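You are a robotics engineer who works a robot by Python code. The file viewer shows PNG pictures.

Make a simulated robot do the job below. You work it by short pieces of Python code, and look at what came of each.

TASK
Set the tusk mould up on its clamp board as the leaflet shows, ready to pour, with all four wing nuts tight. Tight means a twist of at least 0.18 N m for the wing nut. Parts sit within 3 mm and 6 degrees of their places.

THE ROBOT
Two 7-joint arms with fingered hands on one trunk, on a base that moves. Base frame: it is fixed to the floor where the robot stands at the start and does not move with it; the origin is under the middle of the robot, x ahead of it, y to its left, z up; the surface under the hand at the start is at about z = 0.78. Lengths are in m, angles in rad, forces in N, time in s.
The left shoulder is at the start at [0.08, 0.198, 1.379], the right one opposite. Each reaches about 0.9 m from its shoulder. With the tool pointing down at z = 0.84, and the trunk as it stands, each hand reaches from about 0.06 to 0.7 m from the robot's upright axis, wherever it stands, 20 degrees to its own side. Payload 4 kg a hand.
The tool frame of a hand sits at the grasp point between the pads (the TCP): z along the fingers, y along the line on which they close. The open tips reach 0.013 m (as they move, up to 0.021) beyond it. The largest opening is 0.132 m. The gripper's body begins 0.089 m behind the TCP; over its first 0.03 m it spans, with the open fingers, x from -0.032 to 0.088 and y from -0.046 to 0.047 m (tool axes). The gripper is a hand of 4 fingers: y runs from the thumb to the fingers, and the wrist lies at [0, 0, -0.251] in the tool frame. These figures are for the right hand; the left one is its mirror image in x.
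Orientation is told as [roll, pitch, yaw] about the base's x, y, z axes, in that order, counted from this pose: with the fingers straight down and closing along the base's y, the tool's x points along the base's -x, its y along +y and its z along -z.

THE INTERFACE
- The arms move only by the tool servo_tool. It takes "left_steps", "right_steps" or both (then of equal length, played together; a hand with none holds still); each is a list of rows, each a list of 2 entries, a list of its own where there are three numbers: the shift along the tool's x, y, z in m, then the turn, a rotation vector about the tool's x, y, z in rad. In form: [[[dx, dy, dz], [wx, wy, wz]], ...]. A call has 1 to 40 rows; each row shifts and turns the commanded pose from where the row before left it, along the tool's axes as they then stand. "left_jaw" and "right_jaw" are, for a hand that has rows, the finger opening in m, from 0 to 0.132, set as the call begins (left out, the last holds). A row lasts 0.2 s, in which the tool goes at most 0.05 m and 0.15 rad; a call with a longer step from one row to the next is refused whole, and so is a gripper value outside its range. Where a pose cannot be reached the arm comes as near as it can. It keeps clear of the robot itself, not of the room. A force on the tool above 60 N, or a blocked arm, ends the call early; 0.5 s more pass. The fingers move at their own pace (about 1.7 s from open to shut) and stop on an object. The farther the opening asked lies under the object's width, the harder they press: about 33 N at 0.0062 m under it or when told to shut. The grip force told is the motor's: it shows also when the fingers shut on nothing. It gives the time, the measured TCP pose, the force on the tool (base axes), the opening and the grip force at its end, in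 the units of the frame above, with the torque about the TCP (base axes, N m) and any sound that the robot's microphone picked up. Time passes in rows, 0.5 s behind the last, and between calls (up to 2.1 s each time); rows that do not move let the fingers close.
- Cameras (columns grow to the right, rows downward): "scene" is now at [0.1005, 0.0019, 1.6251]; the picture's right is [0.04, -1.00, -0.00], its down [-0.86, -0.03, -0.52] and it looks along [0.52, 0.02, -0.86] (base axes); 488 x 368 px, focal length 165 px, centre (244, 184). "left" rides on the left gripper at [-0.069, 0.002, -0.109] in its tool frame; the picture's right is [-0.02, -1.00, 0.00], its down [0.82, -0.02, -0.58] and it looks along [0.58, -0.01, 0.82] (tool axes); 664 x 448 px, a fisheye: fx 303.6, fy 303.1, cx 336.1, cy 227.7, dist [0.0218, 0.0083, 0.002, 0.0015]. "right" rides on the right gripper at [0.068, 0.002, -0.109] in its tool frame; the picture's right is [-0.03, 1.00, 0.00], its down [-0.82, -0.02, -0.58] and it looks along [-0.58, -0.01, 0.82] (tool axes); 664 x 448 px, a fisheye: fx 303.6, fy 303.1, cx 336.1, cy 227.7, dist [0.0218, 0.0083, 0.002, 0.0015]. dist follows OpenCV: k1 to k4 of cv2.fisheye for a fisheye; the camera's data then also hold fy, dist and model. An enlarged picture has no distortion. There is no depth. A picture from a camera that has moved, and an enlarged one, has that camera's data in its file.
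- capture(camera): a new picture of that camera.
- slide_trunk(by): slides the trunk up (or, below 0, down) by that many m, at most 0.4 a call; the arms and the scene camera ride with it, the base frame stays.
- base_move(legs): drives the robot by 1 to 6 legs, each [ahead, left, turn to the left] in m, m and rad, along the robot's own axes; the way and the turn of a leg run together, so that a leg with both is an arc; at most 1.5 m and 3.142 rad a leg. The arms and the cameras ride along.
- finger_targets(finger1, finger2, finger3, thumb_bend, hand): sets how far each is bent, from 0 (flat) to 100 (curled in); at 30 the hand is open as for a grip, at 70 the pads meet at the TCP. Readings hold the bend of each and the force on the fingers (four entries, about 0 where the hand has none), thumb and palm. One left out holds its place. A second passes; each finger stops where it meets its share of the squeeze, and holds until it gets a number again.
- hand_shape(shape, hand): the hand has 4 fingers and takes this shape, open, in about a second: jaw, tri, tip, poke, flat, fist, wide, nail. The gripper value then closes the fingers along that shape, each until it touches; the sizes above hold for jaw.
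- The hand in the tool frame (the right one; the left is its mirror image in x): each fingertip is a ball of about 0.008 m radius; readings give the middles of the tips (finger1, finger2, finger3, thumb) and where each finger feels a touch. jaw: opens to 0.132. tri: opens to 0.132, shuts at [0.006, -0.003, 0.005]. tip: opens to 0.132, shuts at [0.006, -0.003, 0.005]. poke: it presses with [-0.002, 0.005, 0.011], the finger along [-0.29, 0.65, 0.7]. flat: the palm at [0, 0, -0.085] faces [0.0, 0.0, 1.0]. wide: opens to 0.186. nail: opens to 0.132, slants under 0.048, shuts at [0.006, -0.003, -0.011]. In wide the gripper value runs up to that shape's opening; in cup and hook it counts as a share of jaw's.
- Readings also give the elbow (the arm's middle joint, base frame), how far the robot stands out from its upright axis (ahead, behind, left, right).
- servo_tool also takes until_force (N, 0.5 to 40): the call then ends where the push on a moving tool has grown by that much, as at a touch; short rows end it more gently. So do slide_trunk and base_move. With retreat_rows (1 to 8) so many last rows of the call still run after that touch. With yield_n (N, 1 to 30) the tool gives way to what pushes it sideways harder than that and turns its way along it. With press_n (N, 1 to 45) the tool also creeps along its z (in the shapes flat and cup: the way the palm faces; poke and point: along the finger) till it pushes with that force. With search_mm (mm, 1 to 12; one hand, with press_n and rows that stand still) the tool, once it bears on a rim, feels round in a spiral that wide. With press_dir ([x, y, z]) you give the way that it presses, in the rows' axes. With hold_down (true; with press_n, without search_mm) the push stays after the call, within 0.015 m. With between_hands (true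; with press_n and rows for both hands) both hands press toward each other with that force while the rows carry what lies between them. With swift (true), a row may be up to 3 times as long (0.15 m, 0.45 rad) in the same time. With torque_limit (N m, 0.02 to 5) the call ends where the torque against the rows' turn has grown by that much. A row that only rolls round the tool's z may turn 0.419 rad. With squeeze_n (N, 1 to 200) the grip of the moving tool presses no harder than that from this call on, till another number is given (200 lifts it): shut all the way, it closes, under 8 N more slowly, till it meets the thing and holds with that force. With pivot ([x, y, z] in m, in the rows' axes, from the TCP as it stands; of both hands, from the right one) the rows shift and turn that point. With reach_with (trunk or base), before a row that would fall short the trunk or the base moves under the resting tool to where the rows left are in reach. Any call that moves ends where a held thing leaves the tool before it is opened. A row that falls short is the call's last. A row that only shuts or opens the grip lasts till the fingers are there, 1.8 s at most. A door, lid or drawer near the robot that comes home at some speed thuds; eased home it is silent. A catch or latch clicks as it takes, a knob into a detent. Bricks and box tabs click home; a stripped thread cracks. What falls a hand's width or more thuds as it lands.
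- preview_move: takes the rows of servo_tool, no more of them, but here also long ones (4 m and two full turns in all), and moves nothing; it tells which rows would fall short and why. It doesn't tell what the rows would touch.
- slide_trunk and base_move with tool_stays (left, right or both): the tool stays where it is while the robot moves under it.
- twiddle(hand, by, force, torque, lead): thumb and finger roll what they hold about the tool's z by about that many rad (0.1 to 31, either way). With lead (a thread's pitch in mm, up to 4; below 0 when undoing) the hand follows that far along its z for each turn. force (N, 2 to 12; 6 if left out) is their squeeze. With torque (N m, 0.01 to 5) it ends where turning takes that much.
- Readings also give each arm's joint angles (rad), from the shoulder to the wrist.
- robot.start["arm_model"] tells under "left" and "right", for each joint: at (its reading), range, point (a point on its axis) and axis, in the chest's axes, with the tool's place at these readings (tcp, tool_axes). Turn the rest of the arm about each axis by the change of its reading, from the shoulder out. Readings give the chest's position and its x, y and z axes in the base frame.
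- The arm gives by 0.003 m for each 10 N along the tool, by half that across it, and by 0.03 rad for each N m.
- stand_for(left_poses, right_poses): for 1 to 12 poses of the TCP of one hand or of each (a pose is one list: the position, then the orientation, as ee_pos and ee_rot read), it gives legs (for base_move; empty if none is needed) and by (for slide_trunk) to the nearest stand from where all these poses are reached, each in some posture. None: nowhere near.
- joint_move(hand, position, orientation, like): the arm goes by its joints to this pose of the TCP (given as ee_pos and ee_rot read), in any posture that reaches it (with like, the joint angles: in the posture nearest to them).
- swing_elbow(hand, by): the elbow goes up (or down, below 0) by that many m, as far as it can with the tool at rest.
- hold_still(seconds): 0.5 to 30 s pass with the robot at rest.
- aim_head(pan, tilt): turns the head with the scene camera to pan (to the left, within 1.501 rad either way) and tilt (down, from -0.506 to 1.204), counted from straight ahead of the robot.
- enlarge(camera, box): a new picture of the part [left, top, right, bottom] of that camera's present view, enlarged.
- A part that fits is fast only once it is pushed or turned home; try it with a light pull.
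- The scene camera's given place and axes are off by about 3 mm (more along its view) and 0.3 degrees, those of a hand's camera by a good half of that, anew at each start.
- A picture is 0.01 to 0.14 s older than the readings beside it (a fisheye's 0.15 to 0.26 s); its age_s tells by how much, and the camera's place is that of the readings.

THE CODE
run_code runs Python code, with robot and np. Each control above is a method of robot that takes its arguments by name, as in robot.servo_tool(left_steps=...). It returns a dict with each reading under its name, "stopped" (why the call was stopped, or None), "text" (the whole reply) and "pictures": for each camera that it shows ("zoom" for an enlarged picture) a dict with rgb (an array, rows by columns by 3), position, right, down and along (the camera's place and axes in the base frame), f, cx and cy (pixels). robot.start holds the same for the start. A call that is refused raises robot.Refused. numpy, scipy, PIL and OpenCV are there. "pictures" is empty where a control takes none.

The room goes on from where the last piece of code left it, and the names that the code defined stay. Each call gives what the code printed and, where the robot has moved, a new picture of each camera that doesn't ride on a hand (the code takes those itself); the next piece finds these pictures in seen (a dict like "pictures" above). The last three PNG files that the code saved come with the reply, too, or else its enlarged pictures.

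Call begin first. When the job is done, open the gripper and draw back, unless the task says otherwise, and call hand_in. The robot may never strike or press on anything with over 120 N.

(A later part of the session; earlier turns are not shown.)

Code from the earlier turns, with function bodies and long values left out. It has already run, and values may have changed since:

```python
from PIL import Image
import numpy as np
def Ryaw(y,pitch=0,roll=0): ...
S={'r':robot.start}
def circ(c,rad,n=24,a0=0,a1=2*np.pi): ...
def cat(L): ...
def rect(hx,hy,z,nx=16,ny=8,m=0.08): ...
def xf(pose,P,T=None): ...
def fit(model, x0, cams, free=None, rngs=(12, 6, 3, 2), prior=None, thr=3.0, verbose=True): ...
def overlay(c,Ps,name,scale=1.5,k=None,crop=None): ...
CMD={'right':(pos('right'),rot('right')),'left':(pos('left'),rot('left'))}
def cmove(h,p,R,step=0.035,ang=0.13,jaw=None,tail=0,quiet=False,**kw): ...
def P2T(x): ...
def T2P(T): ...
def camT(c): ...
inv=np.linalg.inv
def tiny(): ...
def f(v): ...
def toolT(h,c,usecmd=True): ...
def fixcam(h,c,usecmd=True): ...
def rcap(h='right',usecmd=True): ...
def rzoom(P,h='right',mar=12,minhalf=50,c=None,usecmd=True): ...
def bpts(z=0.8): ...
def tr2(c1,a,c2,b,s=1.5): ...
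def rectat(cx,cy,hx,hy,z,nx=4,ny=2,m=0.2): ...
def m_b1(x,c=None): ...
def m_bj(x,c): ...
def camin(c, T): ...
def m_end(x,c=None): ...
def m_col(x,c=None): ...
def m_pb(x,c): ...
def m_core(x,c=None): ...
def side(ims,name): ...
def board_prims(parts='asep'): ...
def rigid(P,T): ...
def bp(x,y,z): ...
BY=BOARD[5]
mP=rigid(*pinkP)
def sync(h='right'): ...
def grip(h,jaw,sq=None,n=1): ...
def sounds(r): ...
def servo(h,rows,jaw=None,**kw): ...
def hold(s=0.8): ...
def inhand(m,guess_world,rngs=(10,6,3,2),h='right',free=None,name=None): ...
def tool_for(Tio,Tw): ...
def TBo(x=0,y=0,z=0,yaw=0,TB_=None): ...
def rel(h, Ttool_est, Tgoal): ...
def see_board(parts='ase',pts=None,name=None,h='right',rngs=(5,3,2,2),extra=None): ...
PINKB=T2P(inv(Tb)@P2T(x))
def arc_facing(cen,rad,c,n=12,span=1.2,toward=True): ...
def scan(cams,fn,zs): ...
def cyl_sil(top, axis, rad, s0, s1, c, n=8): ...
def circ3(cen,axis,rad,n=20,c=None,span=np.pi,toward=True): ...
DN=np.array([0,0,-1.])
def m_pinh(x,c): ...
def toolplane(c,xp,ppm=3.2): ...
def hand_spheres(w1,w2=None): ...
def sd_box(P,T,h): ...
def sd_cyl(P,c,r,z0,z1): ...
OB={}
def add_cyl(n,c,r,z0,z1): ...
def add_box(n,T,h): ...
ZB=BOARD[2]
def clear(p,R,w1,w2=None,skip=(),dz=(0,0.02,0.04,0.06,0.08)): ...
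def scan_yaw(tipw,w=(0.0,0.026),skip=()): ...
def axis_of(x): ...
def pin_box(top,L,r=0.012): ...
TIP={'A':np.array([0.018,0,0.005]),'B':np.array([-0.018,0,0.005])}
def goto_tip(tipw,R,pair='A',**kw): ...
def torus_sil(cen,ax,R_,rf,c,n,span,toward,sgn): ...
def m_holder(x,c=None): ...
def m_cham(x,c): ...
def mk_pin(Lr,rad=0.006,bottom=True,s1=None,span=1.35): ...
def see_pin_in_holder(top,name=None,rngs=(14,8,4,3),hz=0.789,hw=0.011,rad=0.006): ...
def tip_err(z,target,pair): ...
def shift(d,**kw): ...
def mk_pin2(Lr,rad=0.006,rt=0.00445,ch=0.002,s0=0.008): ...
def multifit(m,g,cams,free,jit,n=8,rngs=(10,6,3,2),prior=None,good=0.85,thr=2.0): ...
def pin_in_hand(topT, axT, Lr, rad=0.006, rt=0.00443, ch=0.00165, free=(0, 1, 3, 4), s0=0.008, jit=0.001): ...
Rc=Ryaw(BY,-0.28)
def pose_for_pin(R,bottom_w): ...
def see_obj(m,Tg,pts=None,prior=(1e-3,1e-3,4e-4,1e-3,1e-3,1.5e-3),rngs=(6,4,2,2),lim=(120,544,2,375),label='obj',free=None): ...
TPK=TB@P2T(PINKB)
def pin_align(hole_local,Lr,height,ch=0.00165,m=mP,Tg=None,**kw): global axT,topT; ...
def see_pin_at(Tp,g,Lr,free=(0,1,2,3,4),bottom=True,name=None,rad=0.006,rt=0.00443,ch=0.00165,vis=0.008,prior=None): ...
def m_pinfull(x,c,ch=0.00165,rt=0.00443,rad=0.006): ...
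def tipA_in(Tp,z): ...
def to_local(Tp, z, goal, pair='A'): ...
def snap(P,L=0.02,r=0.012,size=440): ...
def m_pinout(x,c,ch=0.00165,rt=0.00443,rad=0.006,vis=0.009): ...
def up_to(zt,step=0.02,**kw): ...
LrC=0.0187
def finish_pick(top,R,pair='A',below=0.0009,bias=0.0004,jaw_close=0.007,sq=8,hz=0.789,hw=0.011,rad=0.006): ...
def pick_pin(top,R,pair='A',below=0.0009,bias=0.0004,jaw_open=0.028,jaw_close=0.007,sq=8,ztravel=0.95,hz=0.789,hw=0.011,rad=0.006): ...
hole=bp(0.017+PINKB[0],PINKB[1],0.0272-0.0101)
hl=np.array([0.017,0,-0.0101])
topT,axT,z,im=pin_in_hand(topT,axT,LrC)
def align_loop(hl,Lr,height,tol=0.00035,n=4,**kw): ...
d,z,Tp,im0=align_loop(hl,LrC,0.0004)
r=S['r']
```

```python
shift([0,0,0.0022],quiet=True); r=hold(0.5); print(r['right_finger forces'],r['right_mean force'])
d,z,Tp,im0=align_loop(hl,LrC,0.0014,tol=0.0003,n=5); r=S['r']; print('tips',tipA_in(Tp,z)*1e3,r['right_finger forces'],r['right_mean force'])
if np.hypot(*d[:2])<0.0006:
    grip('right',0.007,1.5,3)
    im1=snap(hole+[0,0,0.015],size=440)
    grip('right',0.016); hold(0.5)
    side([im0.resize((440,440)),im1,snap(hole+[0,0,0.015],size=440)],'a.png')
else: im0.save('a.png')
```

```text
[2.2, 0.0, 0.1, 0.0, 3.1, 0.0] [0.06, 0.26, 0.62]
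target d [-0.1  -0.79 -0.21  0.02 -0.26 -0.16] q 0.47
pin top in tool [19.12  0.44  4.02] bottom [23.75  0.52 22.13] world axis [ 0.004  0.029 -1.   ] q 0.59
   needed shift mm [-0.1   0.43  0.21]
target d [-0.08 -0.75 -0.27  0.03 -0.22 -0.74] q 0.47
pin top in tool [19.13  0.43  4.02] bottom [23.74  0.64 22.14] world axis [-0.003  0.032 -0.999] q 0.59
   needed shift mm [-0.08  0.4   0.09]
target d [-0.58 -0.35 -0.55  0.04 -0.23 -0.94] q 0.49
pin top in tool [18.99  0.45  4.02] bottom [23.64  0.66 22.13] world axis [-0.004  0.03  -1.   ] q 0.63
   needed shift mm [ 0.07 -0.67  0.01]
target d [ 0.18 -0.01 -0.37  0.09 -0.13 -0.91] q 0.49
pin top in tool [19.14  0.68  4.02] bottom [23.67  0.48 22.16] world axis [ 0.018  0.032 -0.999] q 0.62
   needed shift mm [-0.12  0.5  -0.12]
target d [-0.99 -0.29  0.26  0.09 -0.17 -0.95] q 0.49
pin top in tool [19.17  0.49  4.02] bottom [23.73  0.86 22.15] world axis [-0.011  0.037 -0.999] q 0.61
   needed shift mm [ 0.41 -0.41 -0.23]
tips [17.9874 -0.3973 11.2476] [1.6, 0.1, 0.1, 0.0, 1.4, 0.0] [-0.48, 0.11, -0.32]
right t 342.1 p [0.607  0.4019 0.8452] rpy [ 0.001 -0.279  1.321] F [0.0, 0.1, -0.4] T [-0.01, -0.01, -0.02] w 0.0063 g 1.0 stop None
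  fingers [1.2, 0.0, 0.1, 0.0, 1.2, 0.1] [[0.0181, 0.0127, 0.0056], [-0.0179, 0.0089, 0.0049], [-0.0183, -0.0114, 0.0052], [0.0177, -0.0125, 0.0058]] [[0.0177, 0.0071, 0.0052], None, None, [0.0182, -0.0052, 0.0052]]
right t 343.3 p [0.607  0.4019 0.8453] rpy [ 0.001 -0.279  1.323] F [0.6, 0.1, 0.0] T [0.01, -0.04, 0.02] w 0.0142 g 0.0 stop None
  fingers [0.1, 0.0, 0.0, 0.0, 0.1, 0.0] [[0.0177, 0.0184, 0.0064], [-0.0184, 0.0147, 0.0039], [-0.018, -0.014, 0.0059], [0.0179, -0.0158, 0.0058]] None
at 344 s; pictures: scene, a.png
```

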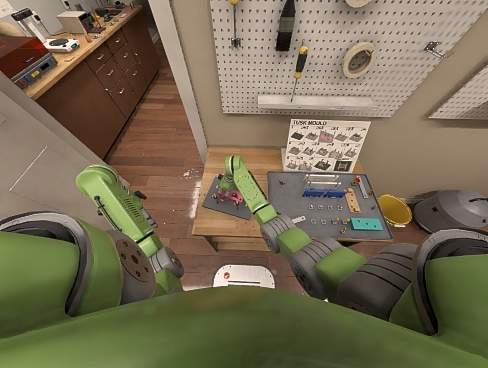

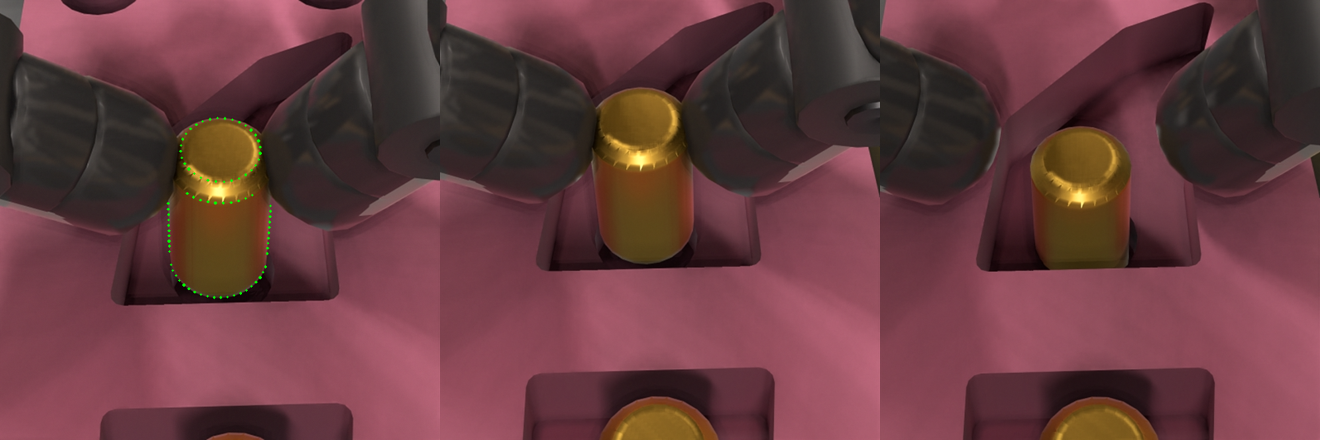

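```python
grip('right',0.026)
shift([0,0,0.015],step=0.004,quiet=True); shift([0,0,0.07],step=0.02,quiet=True)
def two_views(m=mP,Tg=None,zh=0.135,yaws=(0,-np.pi/2),jaw=0.09,pts=None):
    out=[]; Tg=TPK if Tg is None else Tg; up_to(ZB+zh)
    for a in yaws:
        R=Ryaw(BY+a,-0.05); cmove('right',bp(0,0,zh)+R[:,0]*[1,1,0]*0.02,R,quiet=True,jaw=jaw); hold(0.9)
        T,z,q=see_obj(m,Tg,label='ref',pts=pts); out.append(camin(z,T))
    return out
def check_pins(cams,lst,vis=0.004):
    Ps=[]
    for n,g in lst:
        m=lambda x,c: m_pinout(x,c,vis=vis)
        x,q=multifit(m,np.r_[g,0,0],cams,[0,1,2],[.0005,.0005,.0005,0,0],rngs=(8,5,3,2),n=5); print(n,np.round(x[:3]*1e3,2),'q',round(q,2)); Ps.append((m,x))
    return [overlay(c,[m(x,c)[0] for m,x in Ps],None,1) for c in cams]
cams=two_views(); side(check_pins(cams,[('coreR',[-.017,0,.0043]),('coreL',[.017,0,.0043])],0.008),'a.png')
add_cyl('coreL',bp(.017,0,0),0.006,ZB,ZB+.0335)
for i,j,pair,pi in [(1,-1,'B',0),(-1,-1,'B',0),(1,1,'A',-0.28),(-1,1,'A',-0.28)]:
    for da in (0,):
        R=Ryaw(BY-np.pi/2+da,pi); p=bp(i*.06,j*.017,0.0272+0.0105)-R@TIP[pair]
        w=(0.012,0) if pair=='A' else (0,0.012); print(i,j,pair,clear(p,R,*w),clear(p,R,0.024))
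    add_cyl(f'dow{i}{j}',bp(i*.06,j*.017,0),0.006,ZB,ZB+.0355)
for k in list(OB):
    if k.startswith('dow'): del OB[k]
```

```text
right t 344.9 p [0.607  0.4019 0.8453] rpy [ 0.001 -0.279  1.321] F [-0.7, 0.5, 0.0] T [0.02, 0.01, 0.01] w 0.0272 g 0.0 stop None
  fingers [0.0, 0.0, 0.0, 0.0, 0.0, 0.0] [[0.0174, 0.0221, 0.0045], [-0.0174, 0.0197, 0.0045], [-0.0179, -0.021, 0.0053], [0.0175, -0.0208, 0.0057]] None
ref d [-0.    0.59  0.44  0.02 -0.27 -0.25] q 0.9
ref d [-0.3  -0.16 -0.44 -0.15 -0.16 -0.64] q 0.91
coreR [-17.12  -0.43   4.43] q 0.79
coreL [16.92  0.62  4.28] q 0.76
1 -1 B (np.float64(15.9), 'coreL', 'B2') (np.float64(12.8), 'coreL', 'B2')
-1 -1 B (np.float64(15.9), 'coreR', 'B2') (np.float64(12.8), 'coreR', 'B2')
1 1 A (np.float64(4.3), 'dow1-1', 'B2') (np.float64(10.5), 'dow1-1', 'B2')
-1 1 A (np.float64(4.3), 'dow-1-1', 'B2') (np.float64(10.5), 'dow-1-1', 'B2')
at 353 s; pictures: scene, a.png
```

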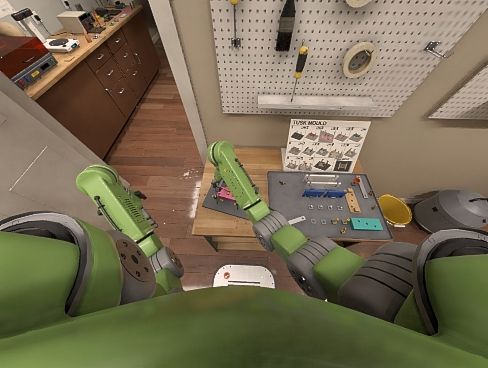

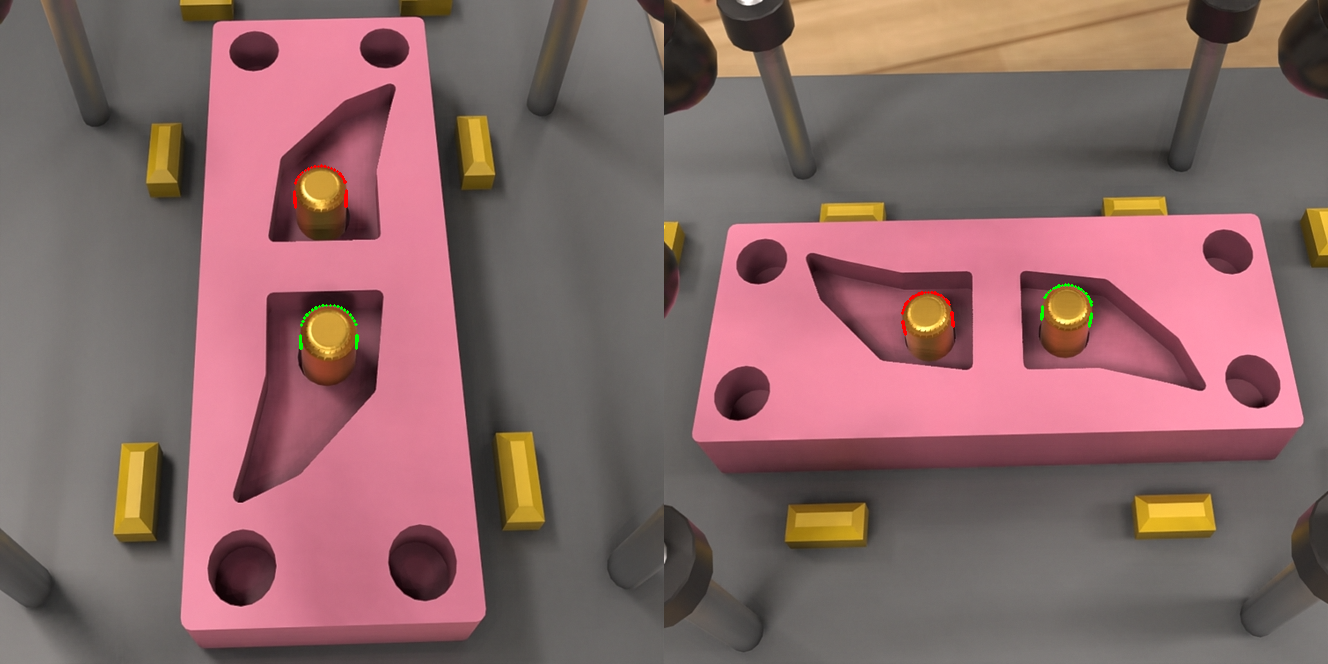

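```python
LrD=0.0207
def carry_pin(Rpl,hole,Lr,ch=0.00165,zt=0.955):
    shift([0,0,0.012],step=0.003,quiet=True); up_to(zt,step=0.025)
    p=hole-Rpl@(topT+axT*(Lr+ch)); cmove('right',[p[0],p[1],max(zt,p[2]+0.05)],Rpl,step=0.035,ang=0.1,quiet=True); return p
Rd=Ryaw(0,0.05); pair='B'
topT,axT=pick_pin(np.array([0.5566,-0.065,0.8053]),Rd,pair,below=0.002,bias=0.0003)
hl=np.array([0.06,-0.017,0]); hole=(TPK@np.r_[hl,1])[:3]; Rpl=Ryaw(BY-np.pi/2,0.05)
p=carry_pin(Rpl,hole,LrD); cmove('right',p+[0,0,0.005],Rpl,step=0.025,quiet=True); hold(0.5)
d,z,Tp,im=pin_align(hl,LrD,0.002); side([im,overlay(z,mP(T2P(Tp))[0],None,0.8)],'a.png')
```

```text
holder d [-0.01  1.8   1.49] q 0.91 pin d [-0.7   1.75  1.49] q 0.32
holder d [0.01 0.97 1.16] q 0.84 pin d [0.06 0.95 1.16] q 0.92
  left [ 1.13  0.   -0.43]
holder d [0.12 0.8  1.35] q 0.84 pin d [0.18 0.79 1.35] q 0.9
  left [ 0.22 -0.07  0.12]
  before pinch [-17.83  -0.08   2.89]
right t 364.5 p [ 0.5395 -0.0646  0.8104] rpy [-0.001  0.046 -0.001] F [0.3, -0.7, 0.9] T [0.0, 0.0, 0.0] w 0.0071 g 0.1 stop None
  fingers [0.0, 1.0, 1.2, 0.1, 0.0, 0.1] [[0.0176, 0.0106, 0.0049], [-0.0176, 0.0125, 0.0058], [-0.0181, -0.0129, 0.006], [0.0179, -0.0109, 0.0046]] [None, [-0.0184, 0.0059, 0.0056], [-0.0174, -0.0056, 0.0062], None]
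target d [-0.54  0.49  0.46 -0.12 -0.16 -1.24] q 0.66
pin top in tool [-17.37   0.21   2.89] bottom [-18.3    0.15  23.57] world axis [-0.004 -0.001 -1.   ] q 0.66
   needed shift mm [ 0.42 -1.27 -0.37]
at 373 s; pictures: scene, a.png
```

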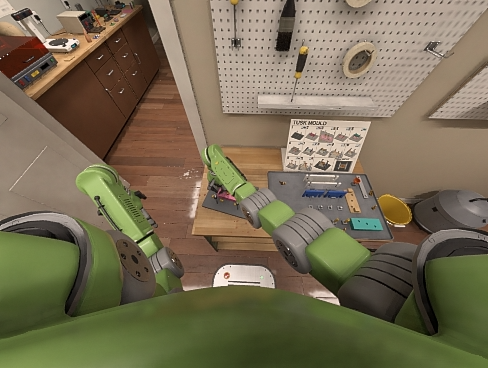

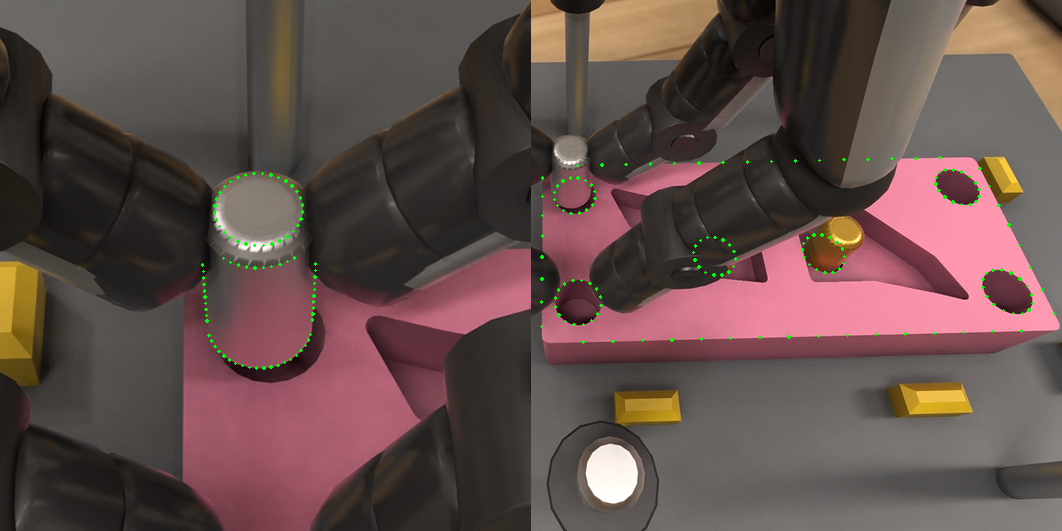

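```python
def insert_release(hl,Lr,pair,ball_end=0.0115,open1=0.016,open2=0.024,**kw):
    d,z,Tp,im0=align_loop(hl,Lr,0.0015,tol=0.00045,n=3,**kw)
    tz=(inv(Tp)@z['tool']@np.r_[TIP[pair],1])[2]
    r=shift([0,0,ball_end-tz],step=0.002,until_force=4); stopped=r['stopped']; r=hold(0.5); print(r['right_finger forces'],r['right_mean force'])
    im1=snap(hole+[0,0,0.015])
    if stopped: side([im0,im1],'a.png'); raise Exception('stopped in insertion')
    grip('right',0.007,1.5,2); grip('right',open1); hold(0.5); im2=snap(hole+[0,0,0.015])
    grip('right',open2); shift([0,0,0.012],step=0.004,quiet=True)
    return [im0.resize((440,440)),im1,im2]
print(S['r']['right_finger forces'])
side(insert_release(hl,LrD,pair),'a.png')
```

```text
[0.1, 4.9, 4.9, 0.1, 0.1, 0.0]
target d [-0.54  0.49  0.47 -0.11 -0.14 -1.21] q 0.67
pin top in tool [-17.37   0.21   2.89] bottom [-18.29   0.16  23.57] world axis [-0.004 -0.001 -1.   ] q 0.68
   needed shift mm [ 0.42 -1.28 -0.87]
target d [-0.23 -0.24 -0.69 -0.1  -0.18  0.04] q 0.69
pin top in tool [-17.7    0.27   2.89] bottom [-18.61   0.02  23.57] world axis [-0.007 -0.011 -1.   ] q 0.82
   needed shift mm [-0.27  1.87 -0.68]
target d [ 0.34  0.19 -0.44 -0.03 -1.47 -0.32] q 0.68
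pin top in tool [-17.7    0.27   2.89] bottom [-18.61   0.01  23.57] world axis [-0.007 -0.01  -1.   ] q 0.74
   needed shift mm [ 0.39 -0.06 -0.21]
right t 378.3 p [0.6141 0.4291 0.8409] rpy [ 0.001  0.048 -0.248] F [-0.1, 0.0, -1.1] T [-0.02, 0.0, -0.02] w 0.0067 g 0.1 stop None
[0.0, 5.6, 5.7, 0.0, 0.0, 0.0] [0.38, 0.07, -0.31]
right t 379.3 p [0.6133 0.4284 0.8416] rpy [ 0.001  0.048 -0.248] F [-1.1, 0.6, 0.2] T [0.01, 0.02, 0.0] w 0.0072 g 0.0 stop None
  fingers [0.1, 5.5, 5.7, 0.0, 0.1, 0.0] [[0.0176, 0.0106, 0.0049], [-0.0174, 0.0121, 0.004], [-0.0187, -0.0117, 0.0051], [0.0179, -0.0109, 0.0046]] [None, [-0.0174, 0.0068, 0.0046], [-0.0178, -0.0061, 0.0048], None]
right t 380.2 p [0.6134 0.4284 0.8416] rpy [ 0.001  0.048 -0.248] F [0.3, -0.4, -0.1] T [0.02, 0.03, 0.03] w 0.0169 g 0.1 stop None
  fingers [0.1, 1.0, 0.9, 0.0, 0.0, 0.1] [[0.018, 0.0159, 0.0053], [-0.0179, 0.013, 0.0024], [-0.0175, -0.0123, 0.0029], [0.0179, -0.0158, 0.0048]] [None, [-0.0173, 0.0053, 0.003], [-0.0176, -0.0061, 0.0033], None]
right t 381.3 p [0.6134 0.4284 0.8417] rpy [ 0.001  0.048 -0.248] F [0.3, -0.5, 0.2] T [0.01, 0.0, 0.02] w 0.0236 g 0.2 stop None
  fingers [0.0, 0.1, 0.1, 0.0, 0.0, 0.0] [[0.0177, 0.0196, 0.0045], [-0.0179, 0.0203, 0.0054], [-0.0187, -0.0189, 0.0051], [0.0181, -0.0201, 0.0053]] None
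at 382 s; pictures: scene, a.png
```

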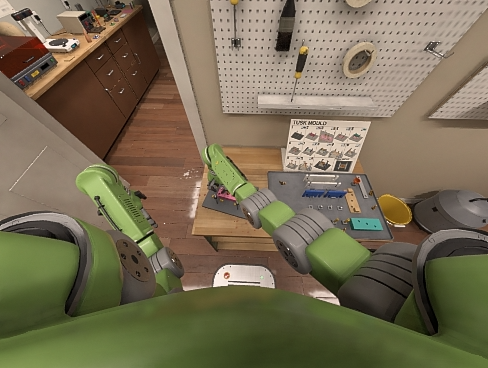

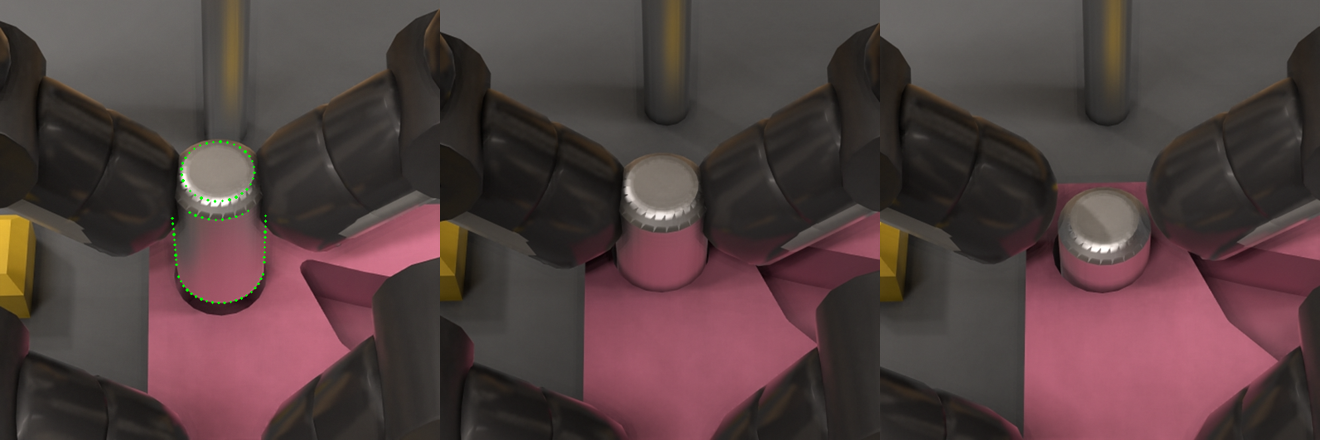

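```python
def do_dowel(ytray,hl_,pair,pitch):
    global topT,axT,hl,hole
    topT,axT=pick_pin(np.array([0.5568,ytray,0.8053]),Ryaw(0,pitch),pair,below=0.002,bias=0.0003); hold(0.5)
    hl=np.array(hl_); hole=(TPK@np.r_[hl,1])[:3]; Rpl=Ryaw(BY-np.pi/2,pitch)
    p=carry_pin(Rpl,hole,LrD); cmove('right',p+[0,0,0.02],Rpl,step=0.025,quiet=True); r=cmove('right',p+[0,0,0.004],Rpl,step=0.005,quiet=True,until_force=4); hold(0.6)
    if r['stopped']: raise Exception('touched early')
    return insert_release(hl,LrD,pair,open1=0.02,open2=0.026)
side(do_dowel(-0.117,[-0.06,-0.017,0],'B',0.05),'a.png')
```

```text
holder d [-0.07  0.97  0.94] q 0.88 pin d [-0.71  0.95  0.94] q 0.35
holder d [-0.23  1.38 -0.22] q 0.81 pin d [-0.17  1.38 -0.22] q 1.0
  left [0.73 0.01 0.49]
holder d [-0.03  0.23  0.36] q 0.81 pin d [0.03 0.23 0.36] q 1.0
  left [-0.07  0.1   0.23]
  before pinch [-17.51   0.11   2.79]
right t 395.7 p [ 0.5399 -0.1164  0.8091] rpy [0.006 0.051 0.002] F [0.2, -0.7, 1.5] T [-0.03, -0.01, 0.01] w 0.0066 g 0.0 stop None
  fingers [0.0, 1.0, 1.0, 0.0, 0.1, 0.0] [[0.0185, 0.0109, 0.0051], [-0.018, 0.0133, 0.0066], [-0.0188, -0.0135, 0.0061], [0.0171, -0.0109, 0.0047]] [None, [-0.0174, 0.0054, 0.0059], [-0.0171, -0.0057, 0.0061], None]
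target d [-0.43  0.74  0.46  0.04 -0.21 -0.86] q 0.64
pin top in tool [-16.6    0.08   2.79] bottom [-17.42   0.29  23.47] world axis [-0.006  0.013 -1.   ] q 0.59
   needed shift mm [ 0.25  0.89 -1.92]
target d [-0.31  0.93 -0.18  0.03 -0.33 -1.15] q 0.6
pin top in tool [-16.59   0.08   2.79] bottom [-17.4    0.25  23.47] world axis [-0.007  0.013 -1.   ] q 0.6
   needed shift mm [ 0.35  0.04 -0.05]
right t 409.0 p [0.5842 0.3119 0.842 ] rpy [ 0.002  0.049 -0.248] F [1.1, -0.3, -1.0] T [0.02, -0.02, -0.01] w 0.0069 g 0.0 stop None
[0.0, 3.9, 3.9, 0.0, 0.0, 0.0] [0.22, 0.12, -0.14]
right t 410.0 p [0.5841 0.3118 0.842 ] rpy [ 0.002  0.049 -0.248] F [0.1, -0.7, -0.1] T [0.0, -0.01, 0.01] w 0.007 g 0.1 stop None
  fingers [0.0, 3.7, 3.7, 0.0, 0.1, 0.0] [[0.0181, 0.0104, 0.0054], [-0.018, 0.0115, 0.004], [-0.0182, -0.0121, 0.0058], [0.0171, -0.0109, 0.0047]] [None, [-0.0175, 0.0053, 0.0048], [-0.0167, -0.0058, 0.0052], None]
right t 410.9 p [0.5842 0.3119 0.8421] rpy [ 0.002  0.049 -0.248] F [0.0, -0.5, 0.1] T [-0.01, 0.0, -0.02] w 0.0201 g 0.0 stop None
  fingers [0.0, 0.1, 0.0, 0.1, 0.0, 0.1] [[0.0185, 0.0182, 0.0047], [-0.0174, 0.0157, 0.0051], [-0.0175, -0.017, 0.0048], [0.018, -0.0183, 0.0048]] None
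right t 412.0 p [0.5842 0.3118 0.8421] rpy [ 0.002  0.049 -0.248] F [0.4, -1.1, 0.6] T [-0.03, 0.01, 0.01] w 0.0262 g 0.0 stop None
  fingers [0.0, 0.1, 0.0, 0.0, 0.0, 0.1] [[0.0176, 0.0213, 0.0051], [-0.0186, 0.0208, 0.0053], [-0.0174, -0.0208, 0.0055], [0.0188, -0.0206, 0.0048]] None
at 413 s; pictures: scene, a.png
```

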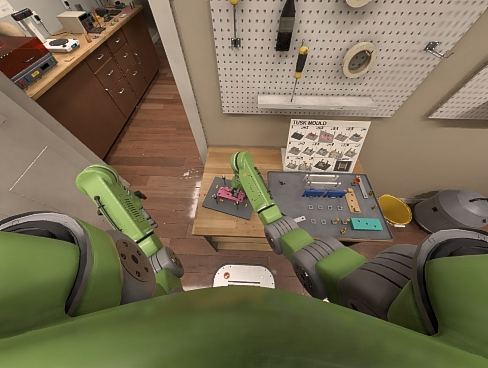

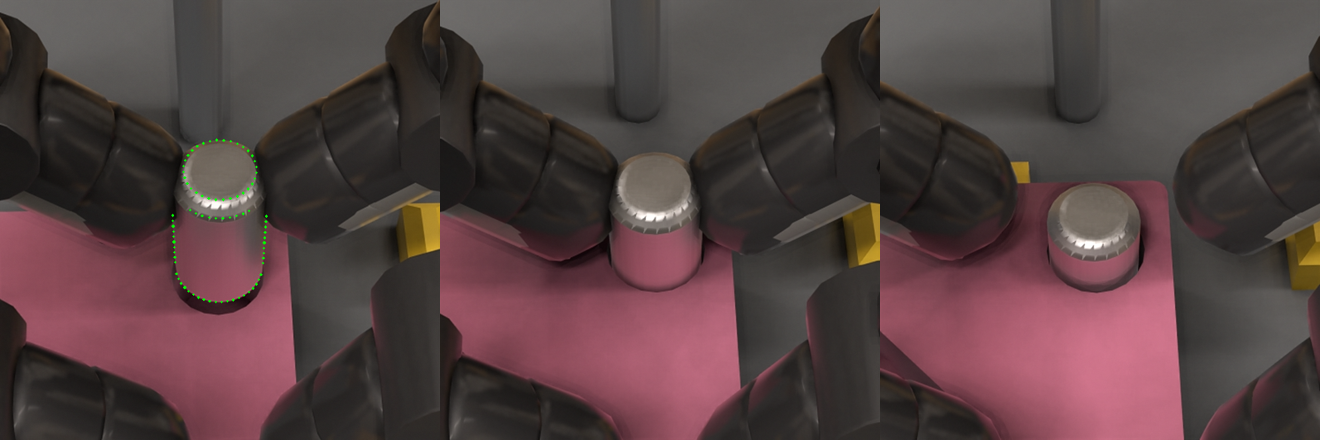

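```python
for i in(-1,1): add_cyl(f'dow{i}-1',bp(i*.06,-.017,0),0.006,ZB,ZB+.0355)
for k in('tray_d1','tray_d2'): OB.pop(k,None)
for pi in(-0.28,-0.32,-0.36):
    R=Ryaw(BY-np.pi/2,pi); p=bp(.06,.017,0.0272+0.0115)-R@TIP['A']; print(pi,clear(p,R,0.012,0.0),clear(p,R,0.026),clear(p,R,0.012,0.0,skip=('dow',)))
    R=Ryaw(0,pi); p=np.array([0.557,-0.169,0.803])-R@TIP['A']; print('  pick',clear(p,R,0.028,skip=('tray_d3',)))
side(do_dowel(-0.169,[0.06,0.017,0],'A',-0.30),'a.png')
```

```text
-0.28 (np.float64(5.3), 'dow1-1', 'B2') (np.float64(12.0), 'dow1-1', 'B2') (np.float64(17.8), 'coreL', 'A2')
  pick (np.float64(6.5), 'tray_d4', 'A2')
-0.32 (np.float64(6.7), 'dow1-1', 'B2') (np.float64(12.9), 'dow1-1', 'B2') (np.float64(17.9), 'coreL', 'A2')
  pick (np.float64(6.5), 'tray_d4', 'A2')
-0.36 (np.float64(8.0), 'dow1-1', 'B2') (np.float64(13.8), 'dow1-1', 'B2') (np.float64(18.1), 'coreL', 'A2')
  pick (np.float64(6.5), 'tray_d4', 'A2')
holder d [0.74 0.41 0.63] q 0.88 pin d [0.76 0.41 0.63] q 0.8
holder d [0.21 0.31 0.11] q 0.84 pin d [0.32 0.31 0.11] q 0.98
  left [-0.09  0.82 -0.55]
holder d [ 1.68  1.31 -0.  ] q 0.5 pin d [ 2.05  1.2  -0.  ] q 0.5
  left [ 1.49 -0.27 -1.56]
holder d [0.36 1.1  1.41] q 0.78 pin d [0.44 1.11 1.41] q 0.92
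  left [-1.67 -0.19  0.7 ]
  before pinch [19.09 -0.19  1.84]
right t 426.9 p [ 0.5752 -0.1675  0.8132] rpy [ 0.002 -0.295  0.001] F [0.5, 0.5, 0.0] T [0.02, 0.01, 0.01] w 0.0081 g 3.9 stop None
  fingers [3.3, 0.0, 0.0, 0.0, 3.2, 0.1] [[0.0171, 0.0115, 0.0056], [-0.0187, 0.0054, 0.0029], [-0.0183, -0.008, 0.0028], [0.0179, -0.0104, 0.0053]] [[0.02, 0.0061, 0.0042], None, None, [0.0199, -0.0062, 0.0049]]
target d [-0.03  0.34 -0.31 -0.44 -2.73 -0.09] q 0.57
pin top in tool [20.29  0.63  1.84] bottom [26.02  0.57 21.73] world axis [ 0.017 -0.006 -1.   ] q 0.3
   needed shift mm [ 0.91 -0.47 -2.32]
target d [-0.69  0.36 -0.42 -0.13 -1.75 -0.38] q 0.5
pin top in tool [20.82  0.28  1.84] bottom [26.17  1.01 21.82] world axis [ 0.045  0.026 -0.999] q 0.29
   needed shift mm [-0.6  -1.03  0.33]
target d [ 0.04 -0.08 -0.05 -0.12 -2.97 -0.31] q 0.58
pin top in tool [21.27  0.68  1.84] bottom [25.96  1.   22.  ] world axis [ 0.072 -0.    -0.997] q 0.39
   needed shift mm [0.15 0.25 0.65]
right t 442.2 p [0.6159 0.4268 0.8458] rpy [ 0.002 -0.298 -0.25 ] F [-0.1, -1.0, -0.1] T [-0.04, -0.01, 0.01] w 0.0074 g 0.1 stop None
[1.8, 0.1, 0.0, 0.1, 1.8, 0.0] [-0.37, 0.06, -0.21]
right t 443.3 p [0.6159 0.4267 0.846 ] rpy [ 0.003 -0.299 -0.248] F [0.3, 0.3, 0.1] T [-0.02, 0.02, 0.01] w 0.0069 g 0.8 stop None
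  fingers [1.4, 0.0, 0.0, 0.0, 1.3, 0.0] [[0.018, 0.0119, 0.0052], [-0.0179, 0.0093, 0.0048], [-0.0184, -0.0102, 0.0048], [0.0182, -0.0108, 0.0049]] [[0.02, 0.0056, 0.0047], None, None, [0.0196, -0.0045, 0.0049]]
right t 444.6 p [0.6159 0.4267 0.846 ] rpy [ 0.003 -0.299 -0.248] F [-0.2, 0.4, -0.7] T [-0.02, 0.0, 0.01] w 0.0186 g 0.1 stop None
  fingers [0.1, 0.0, 0.0, 0.0, 0.1, 0.0] [[0.0181, 0.0182, 0.0066], [-0.018, 0.0184, 0.0052], [-0.0178, -0.018, 0.0052], [0.0176, -0.0174, 0.0041]] None
right t 445.8 p [0.6159 0.4267 0.846 ] rpy [ 0.003 -0.299 -0.248] F [0.9, -0.4, 0.3] T [0.05, -0.03, -0.01] w 0.0246 g 0.0 stop None
  fingers [0.1, 0.1, 0.0, 0.1, 0.0, 0.0] [[0.0183, 0.0212, 0.0059], [-0.018, 0.0212, 0.005], [-0.0176, -0.0207, 0.006], [0.0178, -0.0211, 0.0051]] None
at 447 s; pictures: scene, a.png
```

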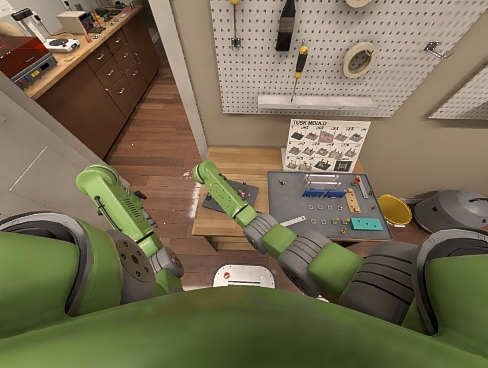

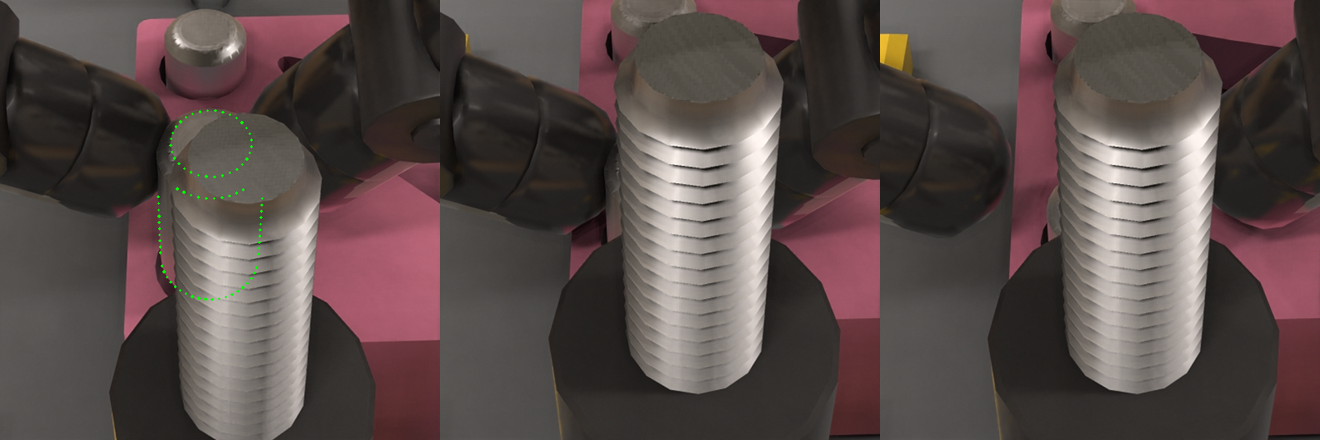

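```python
def see_pin_in_holder(top,name=None,rngs=(14,8,4,3),hz=0.789,hw=0.011,rad=0.006):
    z=rzoom(pin_box(top,top[2]-0.784,0.014),mar=4,minhalf=55)
    mh=lambda x,c=None: xf(x,*cat(rect(hw,hw,0,8,8,0.1)))
    h,qh=multifit(mh,[top[0],top[1],hz,0,0,0.005],[z],[0,1,2,5],[.001,.001,.0005,0,0,0],rngs=(16,8,4,3,2),prior=[9,9,5e-4,9,9,.02],good=0.76,n=10)
    m=mk_pin(0.018,rad,bottom=False,s1=top[2]-hz-0.001)
    x,q=multifit(m,np.r_[h[0],h[1],h[2]+top[2]-hz,0,0],[z],[0,1],[.0002,.0002,0,0,0],rngs=(5,3,2),good=0.7,n=4)
    print('holder d',np.round((h[:3]-[top[0],top[1],hz])*1e3,2),'q',round(qh,2),'pin d',np.round((x[:3]-top)*1e3,2),'q',round(q,2))
    return x,z,q,overlay(z,[m(x,z)[0],mh(h)[0]],name,0.8)
cams=two_views(yaws=(-np.pi/2,0))
side(check_pins(cams,[('d1',[.06,-.017,.0063]),('d2',[-.06,-.017,.0063]),('d3',[.06,.017,.0063])]),'a.png')
add_cyl('dow11',bp(.06,.017,0),0.006,ZB,ZB+.0355); OB.pop('tray_d3',None)
for da in(-0.35,-0.25,0.25,0.35):
    R=Ryaw(BY-np.pi/2+da,-0.3); p=bp(-.06,.017,0.0272+0.0115)-R@TIP['A']; print(da,clear(p,R,0.012,0.0),clear(p,R,0.026))
```

```text
ref d [-0.35  0.33 -0.3  -0.13 -0.07 -0.15] q 0.77
ref d [-0.56  0.02 -0.03 -0.02 -0.02  0.14] q 0.78
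d1 [ 60.52 -17.36   3.58] q 0.47
d2 [-61.11 -16.22   8.05] q 0.54
d3 [60.04 17.45  4.11] q 0.54
-0.35 (np.float64(5.8), 'dow-1-1', 'B2') (np.float64(6.3), 'dow-1-1', 'B2')
-0.25 (np.float64(5.8), 'dow-1-1', 'B2') (np.float64(7.4), 'dow-1-1', 'B2')
0.25 (np.float64(5.8), 'dow-1-1', 'B2') (np.float64(7.4), 'dow-1-1', 'B2')
0.35 (np.float64(5.8), 'dow-1-1', 'B2') (np.float64(6.3), 'dow-1-1', 'B2')
at 454 s; pictures: scene, a.png
```

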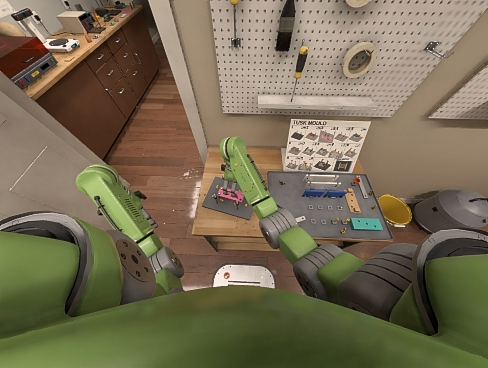

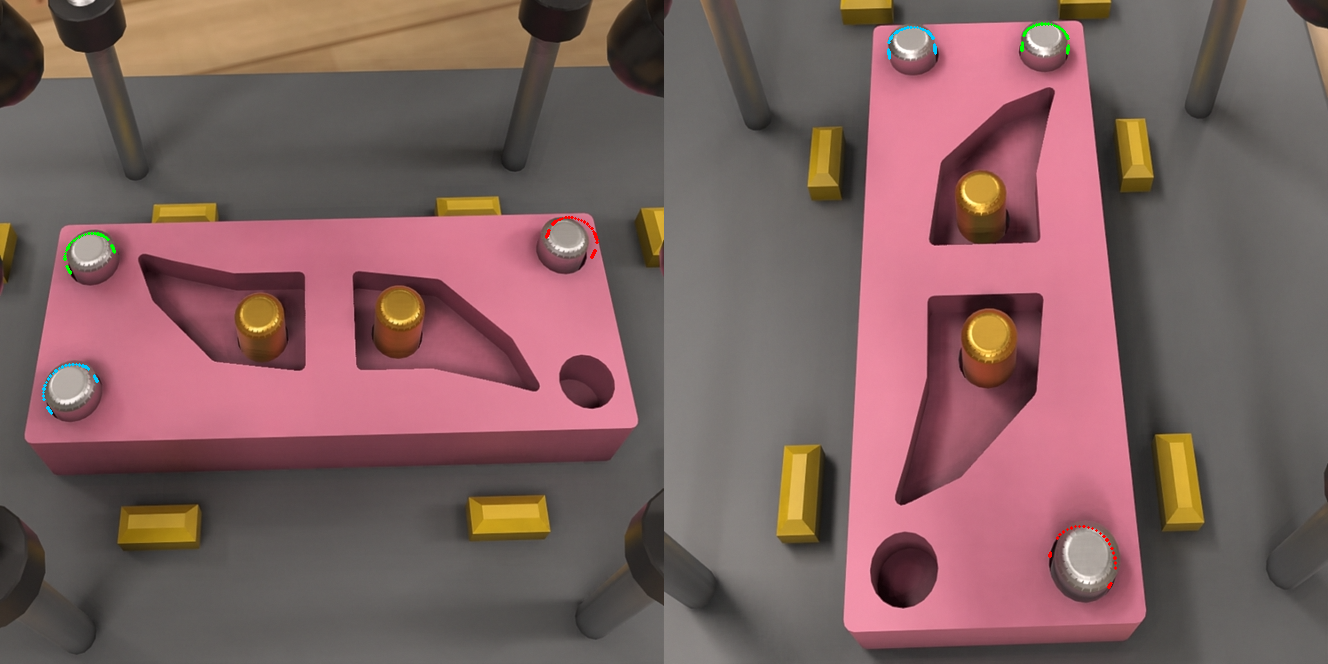

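```python
def do_dowel(ytray,hl_,pair,pitch,da=0):
    global topT,axT,hl,hole
    topT,axT=pick_pin(np.array([0.5572,ytray,0.8053]),Ryaw(0,pitch),pair,below=0.002,bias=0.0002); hold(0.5)
    hl=np.array(hl_); hole=(TPK@np.r_[hl,1])[:3]; Rpl=Ryaw(BY-np.pi/2+da,pitch)
    p=carry_pin(Rpl,hole,LrD); cmove('right',p+[0,0,0.02],Rpl,step=0.025,quiet=True); r=cmove('right',p+[0,0,0.004],Rpl,step=0.005,quiet=True,until_force=4); hold(0.6)
    if r['stopped']: raise Exception('touched early')
    return insert_release(hl,LrD,pair,open1=0.02,open2=0.026)
side(do_dowel(-0.221,[-0.06,0.017,0],'A',-0.30,0.3),'a.png')
```

```text
holder d [0.51 1.03 0.75] q 0.81 pin d [0.51 1.03 0.75] q 0.85
holder d [0.43 1.51 1.06] q 0.81 pin d [0.48 1.5  1.06] q 0.98
  left [0.1  0.58 0.77]
holder d [1.57 0.53 1.01] q 0.84 pin d [1.62 0.52 1.01] q 0.95
  left [-0.7  -0.12 -0.42]
holder d [0.59 0.71 0.88] q 0.81 pin d [0.64 0.71 0.88] q 0.88
  left [ 0.56 -0.73  0.4 ]
  before pinch [16.94 -0.72  2.81]
right t 467.8 p [ 0.5737 -0.2195  0.8137] rpy [ 0.006 -0.3   -0.001] F [1.5, -0.4, 0.0] T [0.03, 0.01, 0.0] w 0.0104 g 7.8 stop None
  fingers [5.9, 0.0, 0.0, 0.1, 5.8, 0.0] [[0.0177, 0.0124, 0.004], [-0.0181, 0.0062, 0.0018], [-0.0181, -0.0054, 0.0015], [0.0185, -0.0105, 0.0036]] [[0.0178, 0.0066, 0.0035], None, None, [0.0168, -0.0063, 0.0055]]
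target d [ 0.19 -0.02 -0.35 -0.08 -0.03 -1.59] q 0.41
pin top in tool [16.01  0.18  2.81] bottom [22.28  0.21 22.54] world axis [-0.006  0.    -1.   ] q 0.79
   needed shift mm [-0.96 -0.78 -2.15]
target d [-0.03  0.23  0.13 -0.11 -0.28 -0.21] q 0.4
pin top in tool [16.03  0.16  2.81] bottom [22.29  0.19 22.54] world axis [-0.005 -0.001 -1.   ] q 0.8
   needed shift mm [0.11 0.65 0.32]
target d [ 0.21  0.29  0.17 -0.11 -1.1  -0.25] q 0.44
pin top in tool [16.03  0.15  2.81] bottom [22.29  0.18 22.54] world axis [-0.006  0.    -1.   ] q 0.8
   needed shift mm [ 0.3  -0.27 -0.09]
right t 482.1 p [0.5826 0.3176 0.8454] rpy [-0.002 -0.302  0.046] F [0.3, 0.4, -0.8] T [0.01, -0.02, -0.02] w 0.0104 g 7.9 stop None
[5.7, 0.0, 0.0, 0.0, 5.9, 0.0] [0.07, 0.08, -0.27]
right t 483.5 p [0.5825 0.3179 0.8453] rpy [-0.002 -0.302  0.046] F [0.1, 0.1, -1.2] T [0.0, 0.01, -0.01] w 0.0105 g 1.5 stop None
  fingers [1.7, 0.0, 0.0, 0.0, 1.7, 0.0] [[0.0177, 0.0136, 0.0044], [-0.018, 0.0088, 0.0042], [-0.0181, -0.0077, 0.0044], [0.0187, -0.0123, 0.0037]] [[0.0183, 0.007, 0.005], None, None, [0.0174, -0.0048, 0.0057]]
right t 484.7 p [0.5825 0.3179 0.8453] rpy [-0.002 -0.302  0.046] F [-0.4, 0.2, -0.2] T [-0.03, -0.01, 0.01] w 0.019 g 0.2 stop None
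  fingers [0.0, 0.0, 0.1, 0.1, 0.0, 0.1] [[0.0179, 0.0178, 0.0054], [-0.0177, 0.0173, 0.0051], [-0.0183, -0.0166, 0.0053], [0.0174, -0.017, 0.0053]] None
right t 485.8 p [0.5825 0.3179 0.8453] rpy [-0.002 -0.302  0.046] F [-0.6, -0.4, 0.3] T [0.0, -0.02, 0.0] w 0.0259 g 0.1 stop None
  fingers [0.0, 0.1, 0.0, 0.0, 0.1, 0.0] [[0.018, 0.0217, 0.0052], [-0.0179, 0.0215, 0.0049], [-0.0177, -0.0209, 0.0051], [0.0177, -0.0211, 0.0052]] None
at 487 s; pictures: scene, a.png
```

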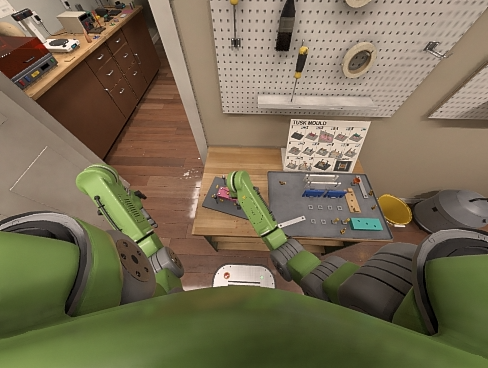

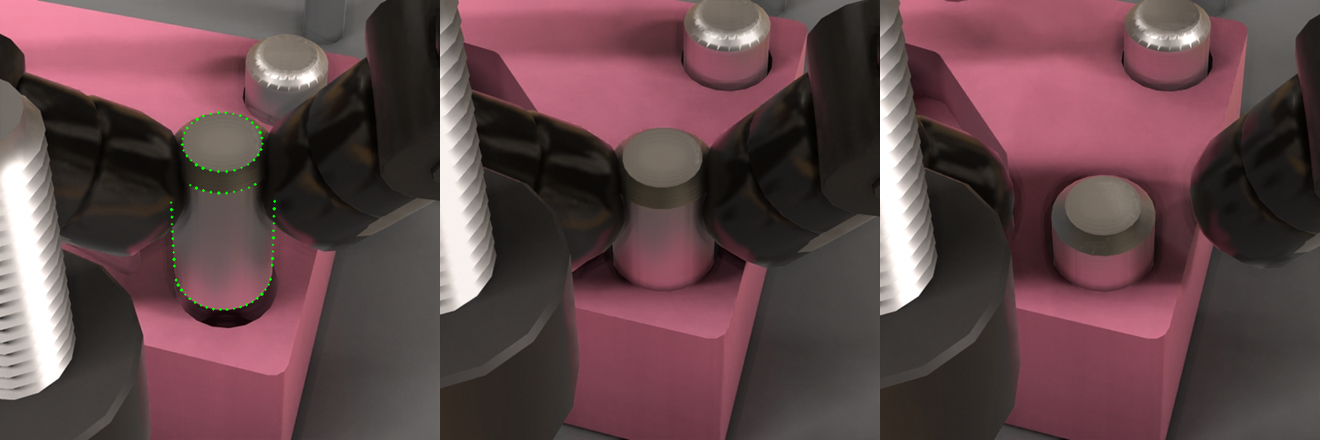

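```python
add_cyl('dow-11',bp(-.06,.017,0),0.006,ZB,ZB+.0355); OB.pop('tray_d4',None)
up_to(0.96)
cmove('right',[0.50,-0.1,0.96],Ryaw(0),quiet=True,jaw=0.11,squeeze_n=20)
tg=np.array([0.468,-0.327,0.81]); tb=np.array([tg+[i*0.03,j*0.075,0] for i in(-1,1) for j in(-1,1)])
VT=[]
for yaw,pi in [(0,-0.1),(1.57,0)]:
    R=Ryaw(yaw,pi); cmove('right',tg-R@np.array([-0.01,0,0.10]),R,quiet=True); hold(0.9); VT.append(rzoom(tb,mar=14))
side([Image.fromarray(v['rgb']).rotate(180) for v in VT],'a.png')
```

```text
at 499 s; pictures: scene, a.png
```

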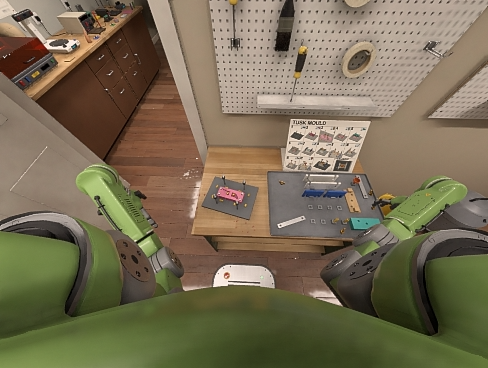

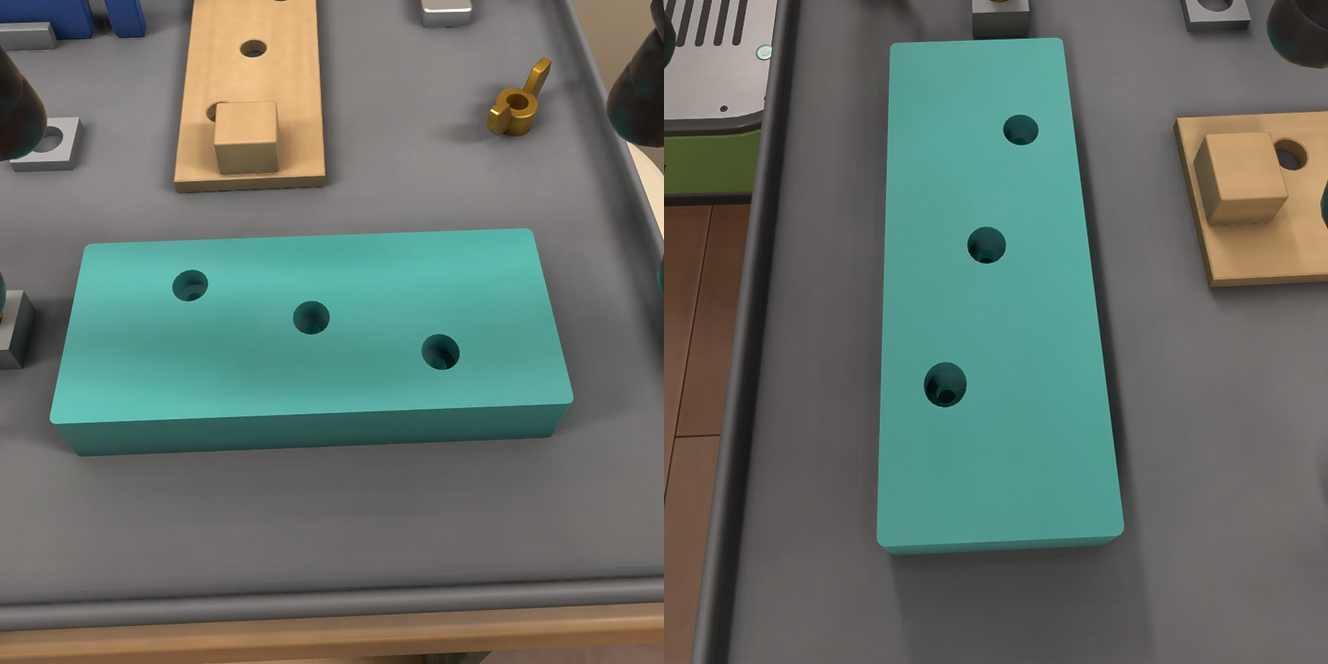

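```python
for a,b in [((311,317),(986-664,245)),((190,285),(1020-664,129)),((440,352),(945-664,384))]: print(tr2(VT[0],a,VT[1],b,1))
c0,_=tr2(VT[0],(311,317),VT[1],(986-664,245),1)
def m_teal(x,c=None):
    a,b,r1,r0=x[6:10]
    return xf(x[:6],*cat(rect(.07,.028,0)+[circ([a,-b,0],r1,16),circ([-a,b,0],r1,16),circ([0,0,0],r0,16)]))
xs=[]
for v in VT:
    x,q=multifit(m_teal,np.r_[c0,0,0,1.578,0.036,0.0115,0.005,0.005],[v],[0,1,2,5,6,7,8,9],[.001,.001,.0005,0,0,.01,0,0,0,0],rngs=(12,6,3,2)); print(np.round(x*1e3,2),q); xs.append(x)
TEAL=np.mean(xs,0); tealP=m_teal(np.r_[np.zeros(6),TEAL[6:]]); mT=rigid(*tealP)
ct=camin(VT[0],P2T(xs[0])); print('bottom',fit(m_pb,[-0.026],[ct],rngs=(8,4,2)))
tiny()
```

```text
(array([ 0.4689, -0.3217,  0.8101]), [0.08, 0.08])
(array([ 0.4805, -0.2856,  0.8104]), [0.16, 0.16])
(array([ 0.4572, -0.3576,  0.8098]), [0.22, 0.22])
[ 468.67 -321.84  810.22    0.      0.   1578.57   35.98   12.      5.29    5.29] 1.0
[ 469.17 -321.51  809.94    0.      0.   1578.35   35.99   12.      5.29    5.29] 1.0
fit n 12 of 12 med px 0.08 in1px 1.00 x [-0.0259] sd*1e3 [0.08]
bottom [-0.0259]
at 499 s; pictures: t.png
```

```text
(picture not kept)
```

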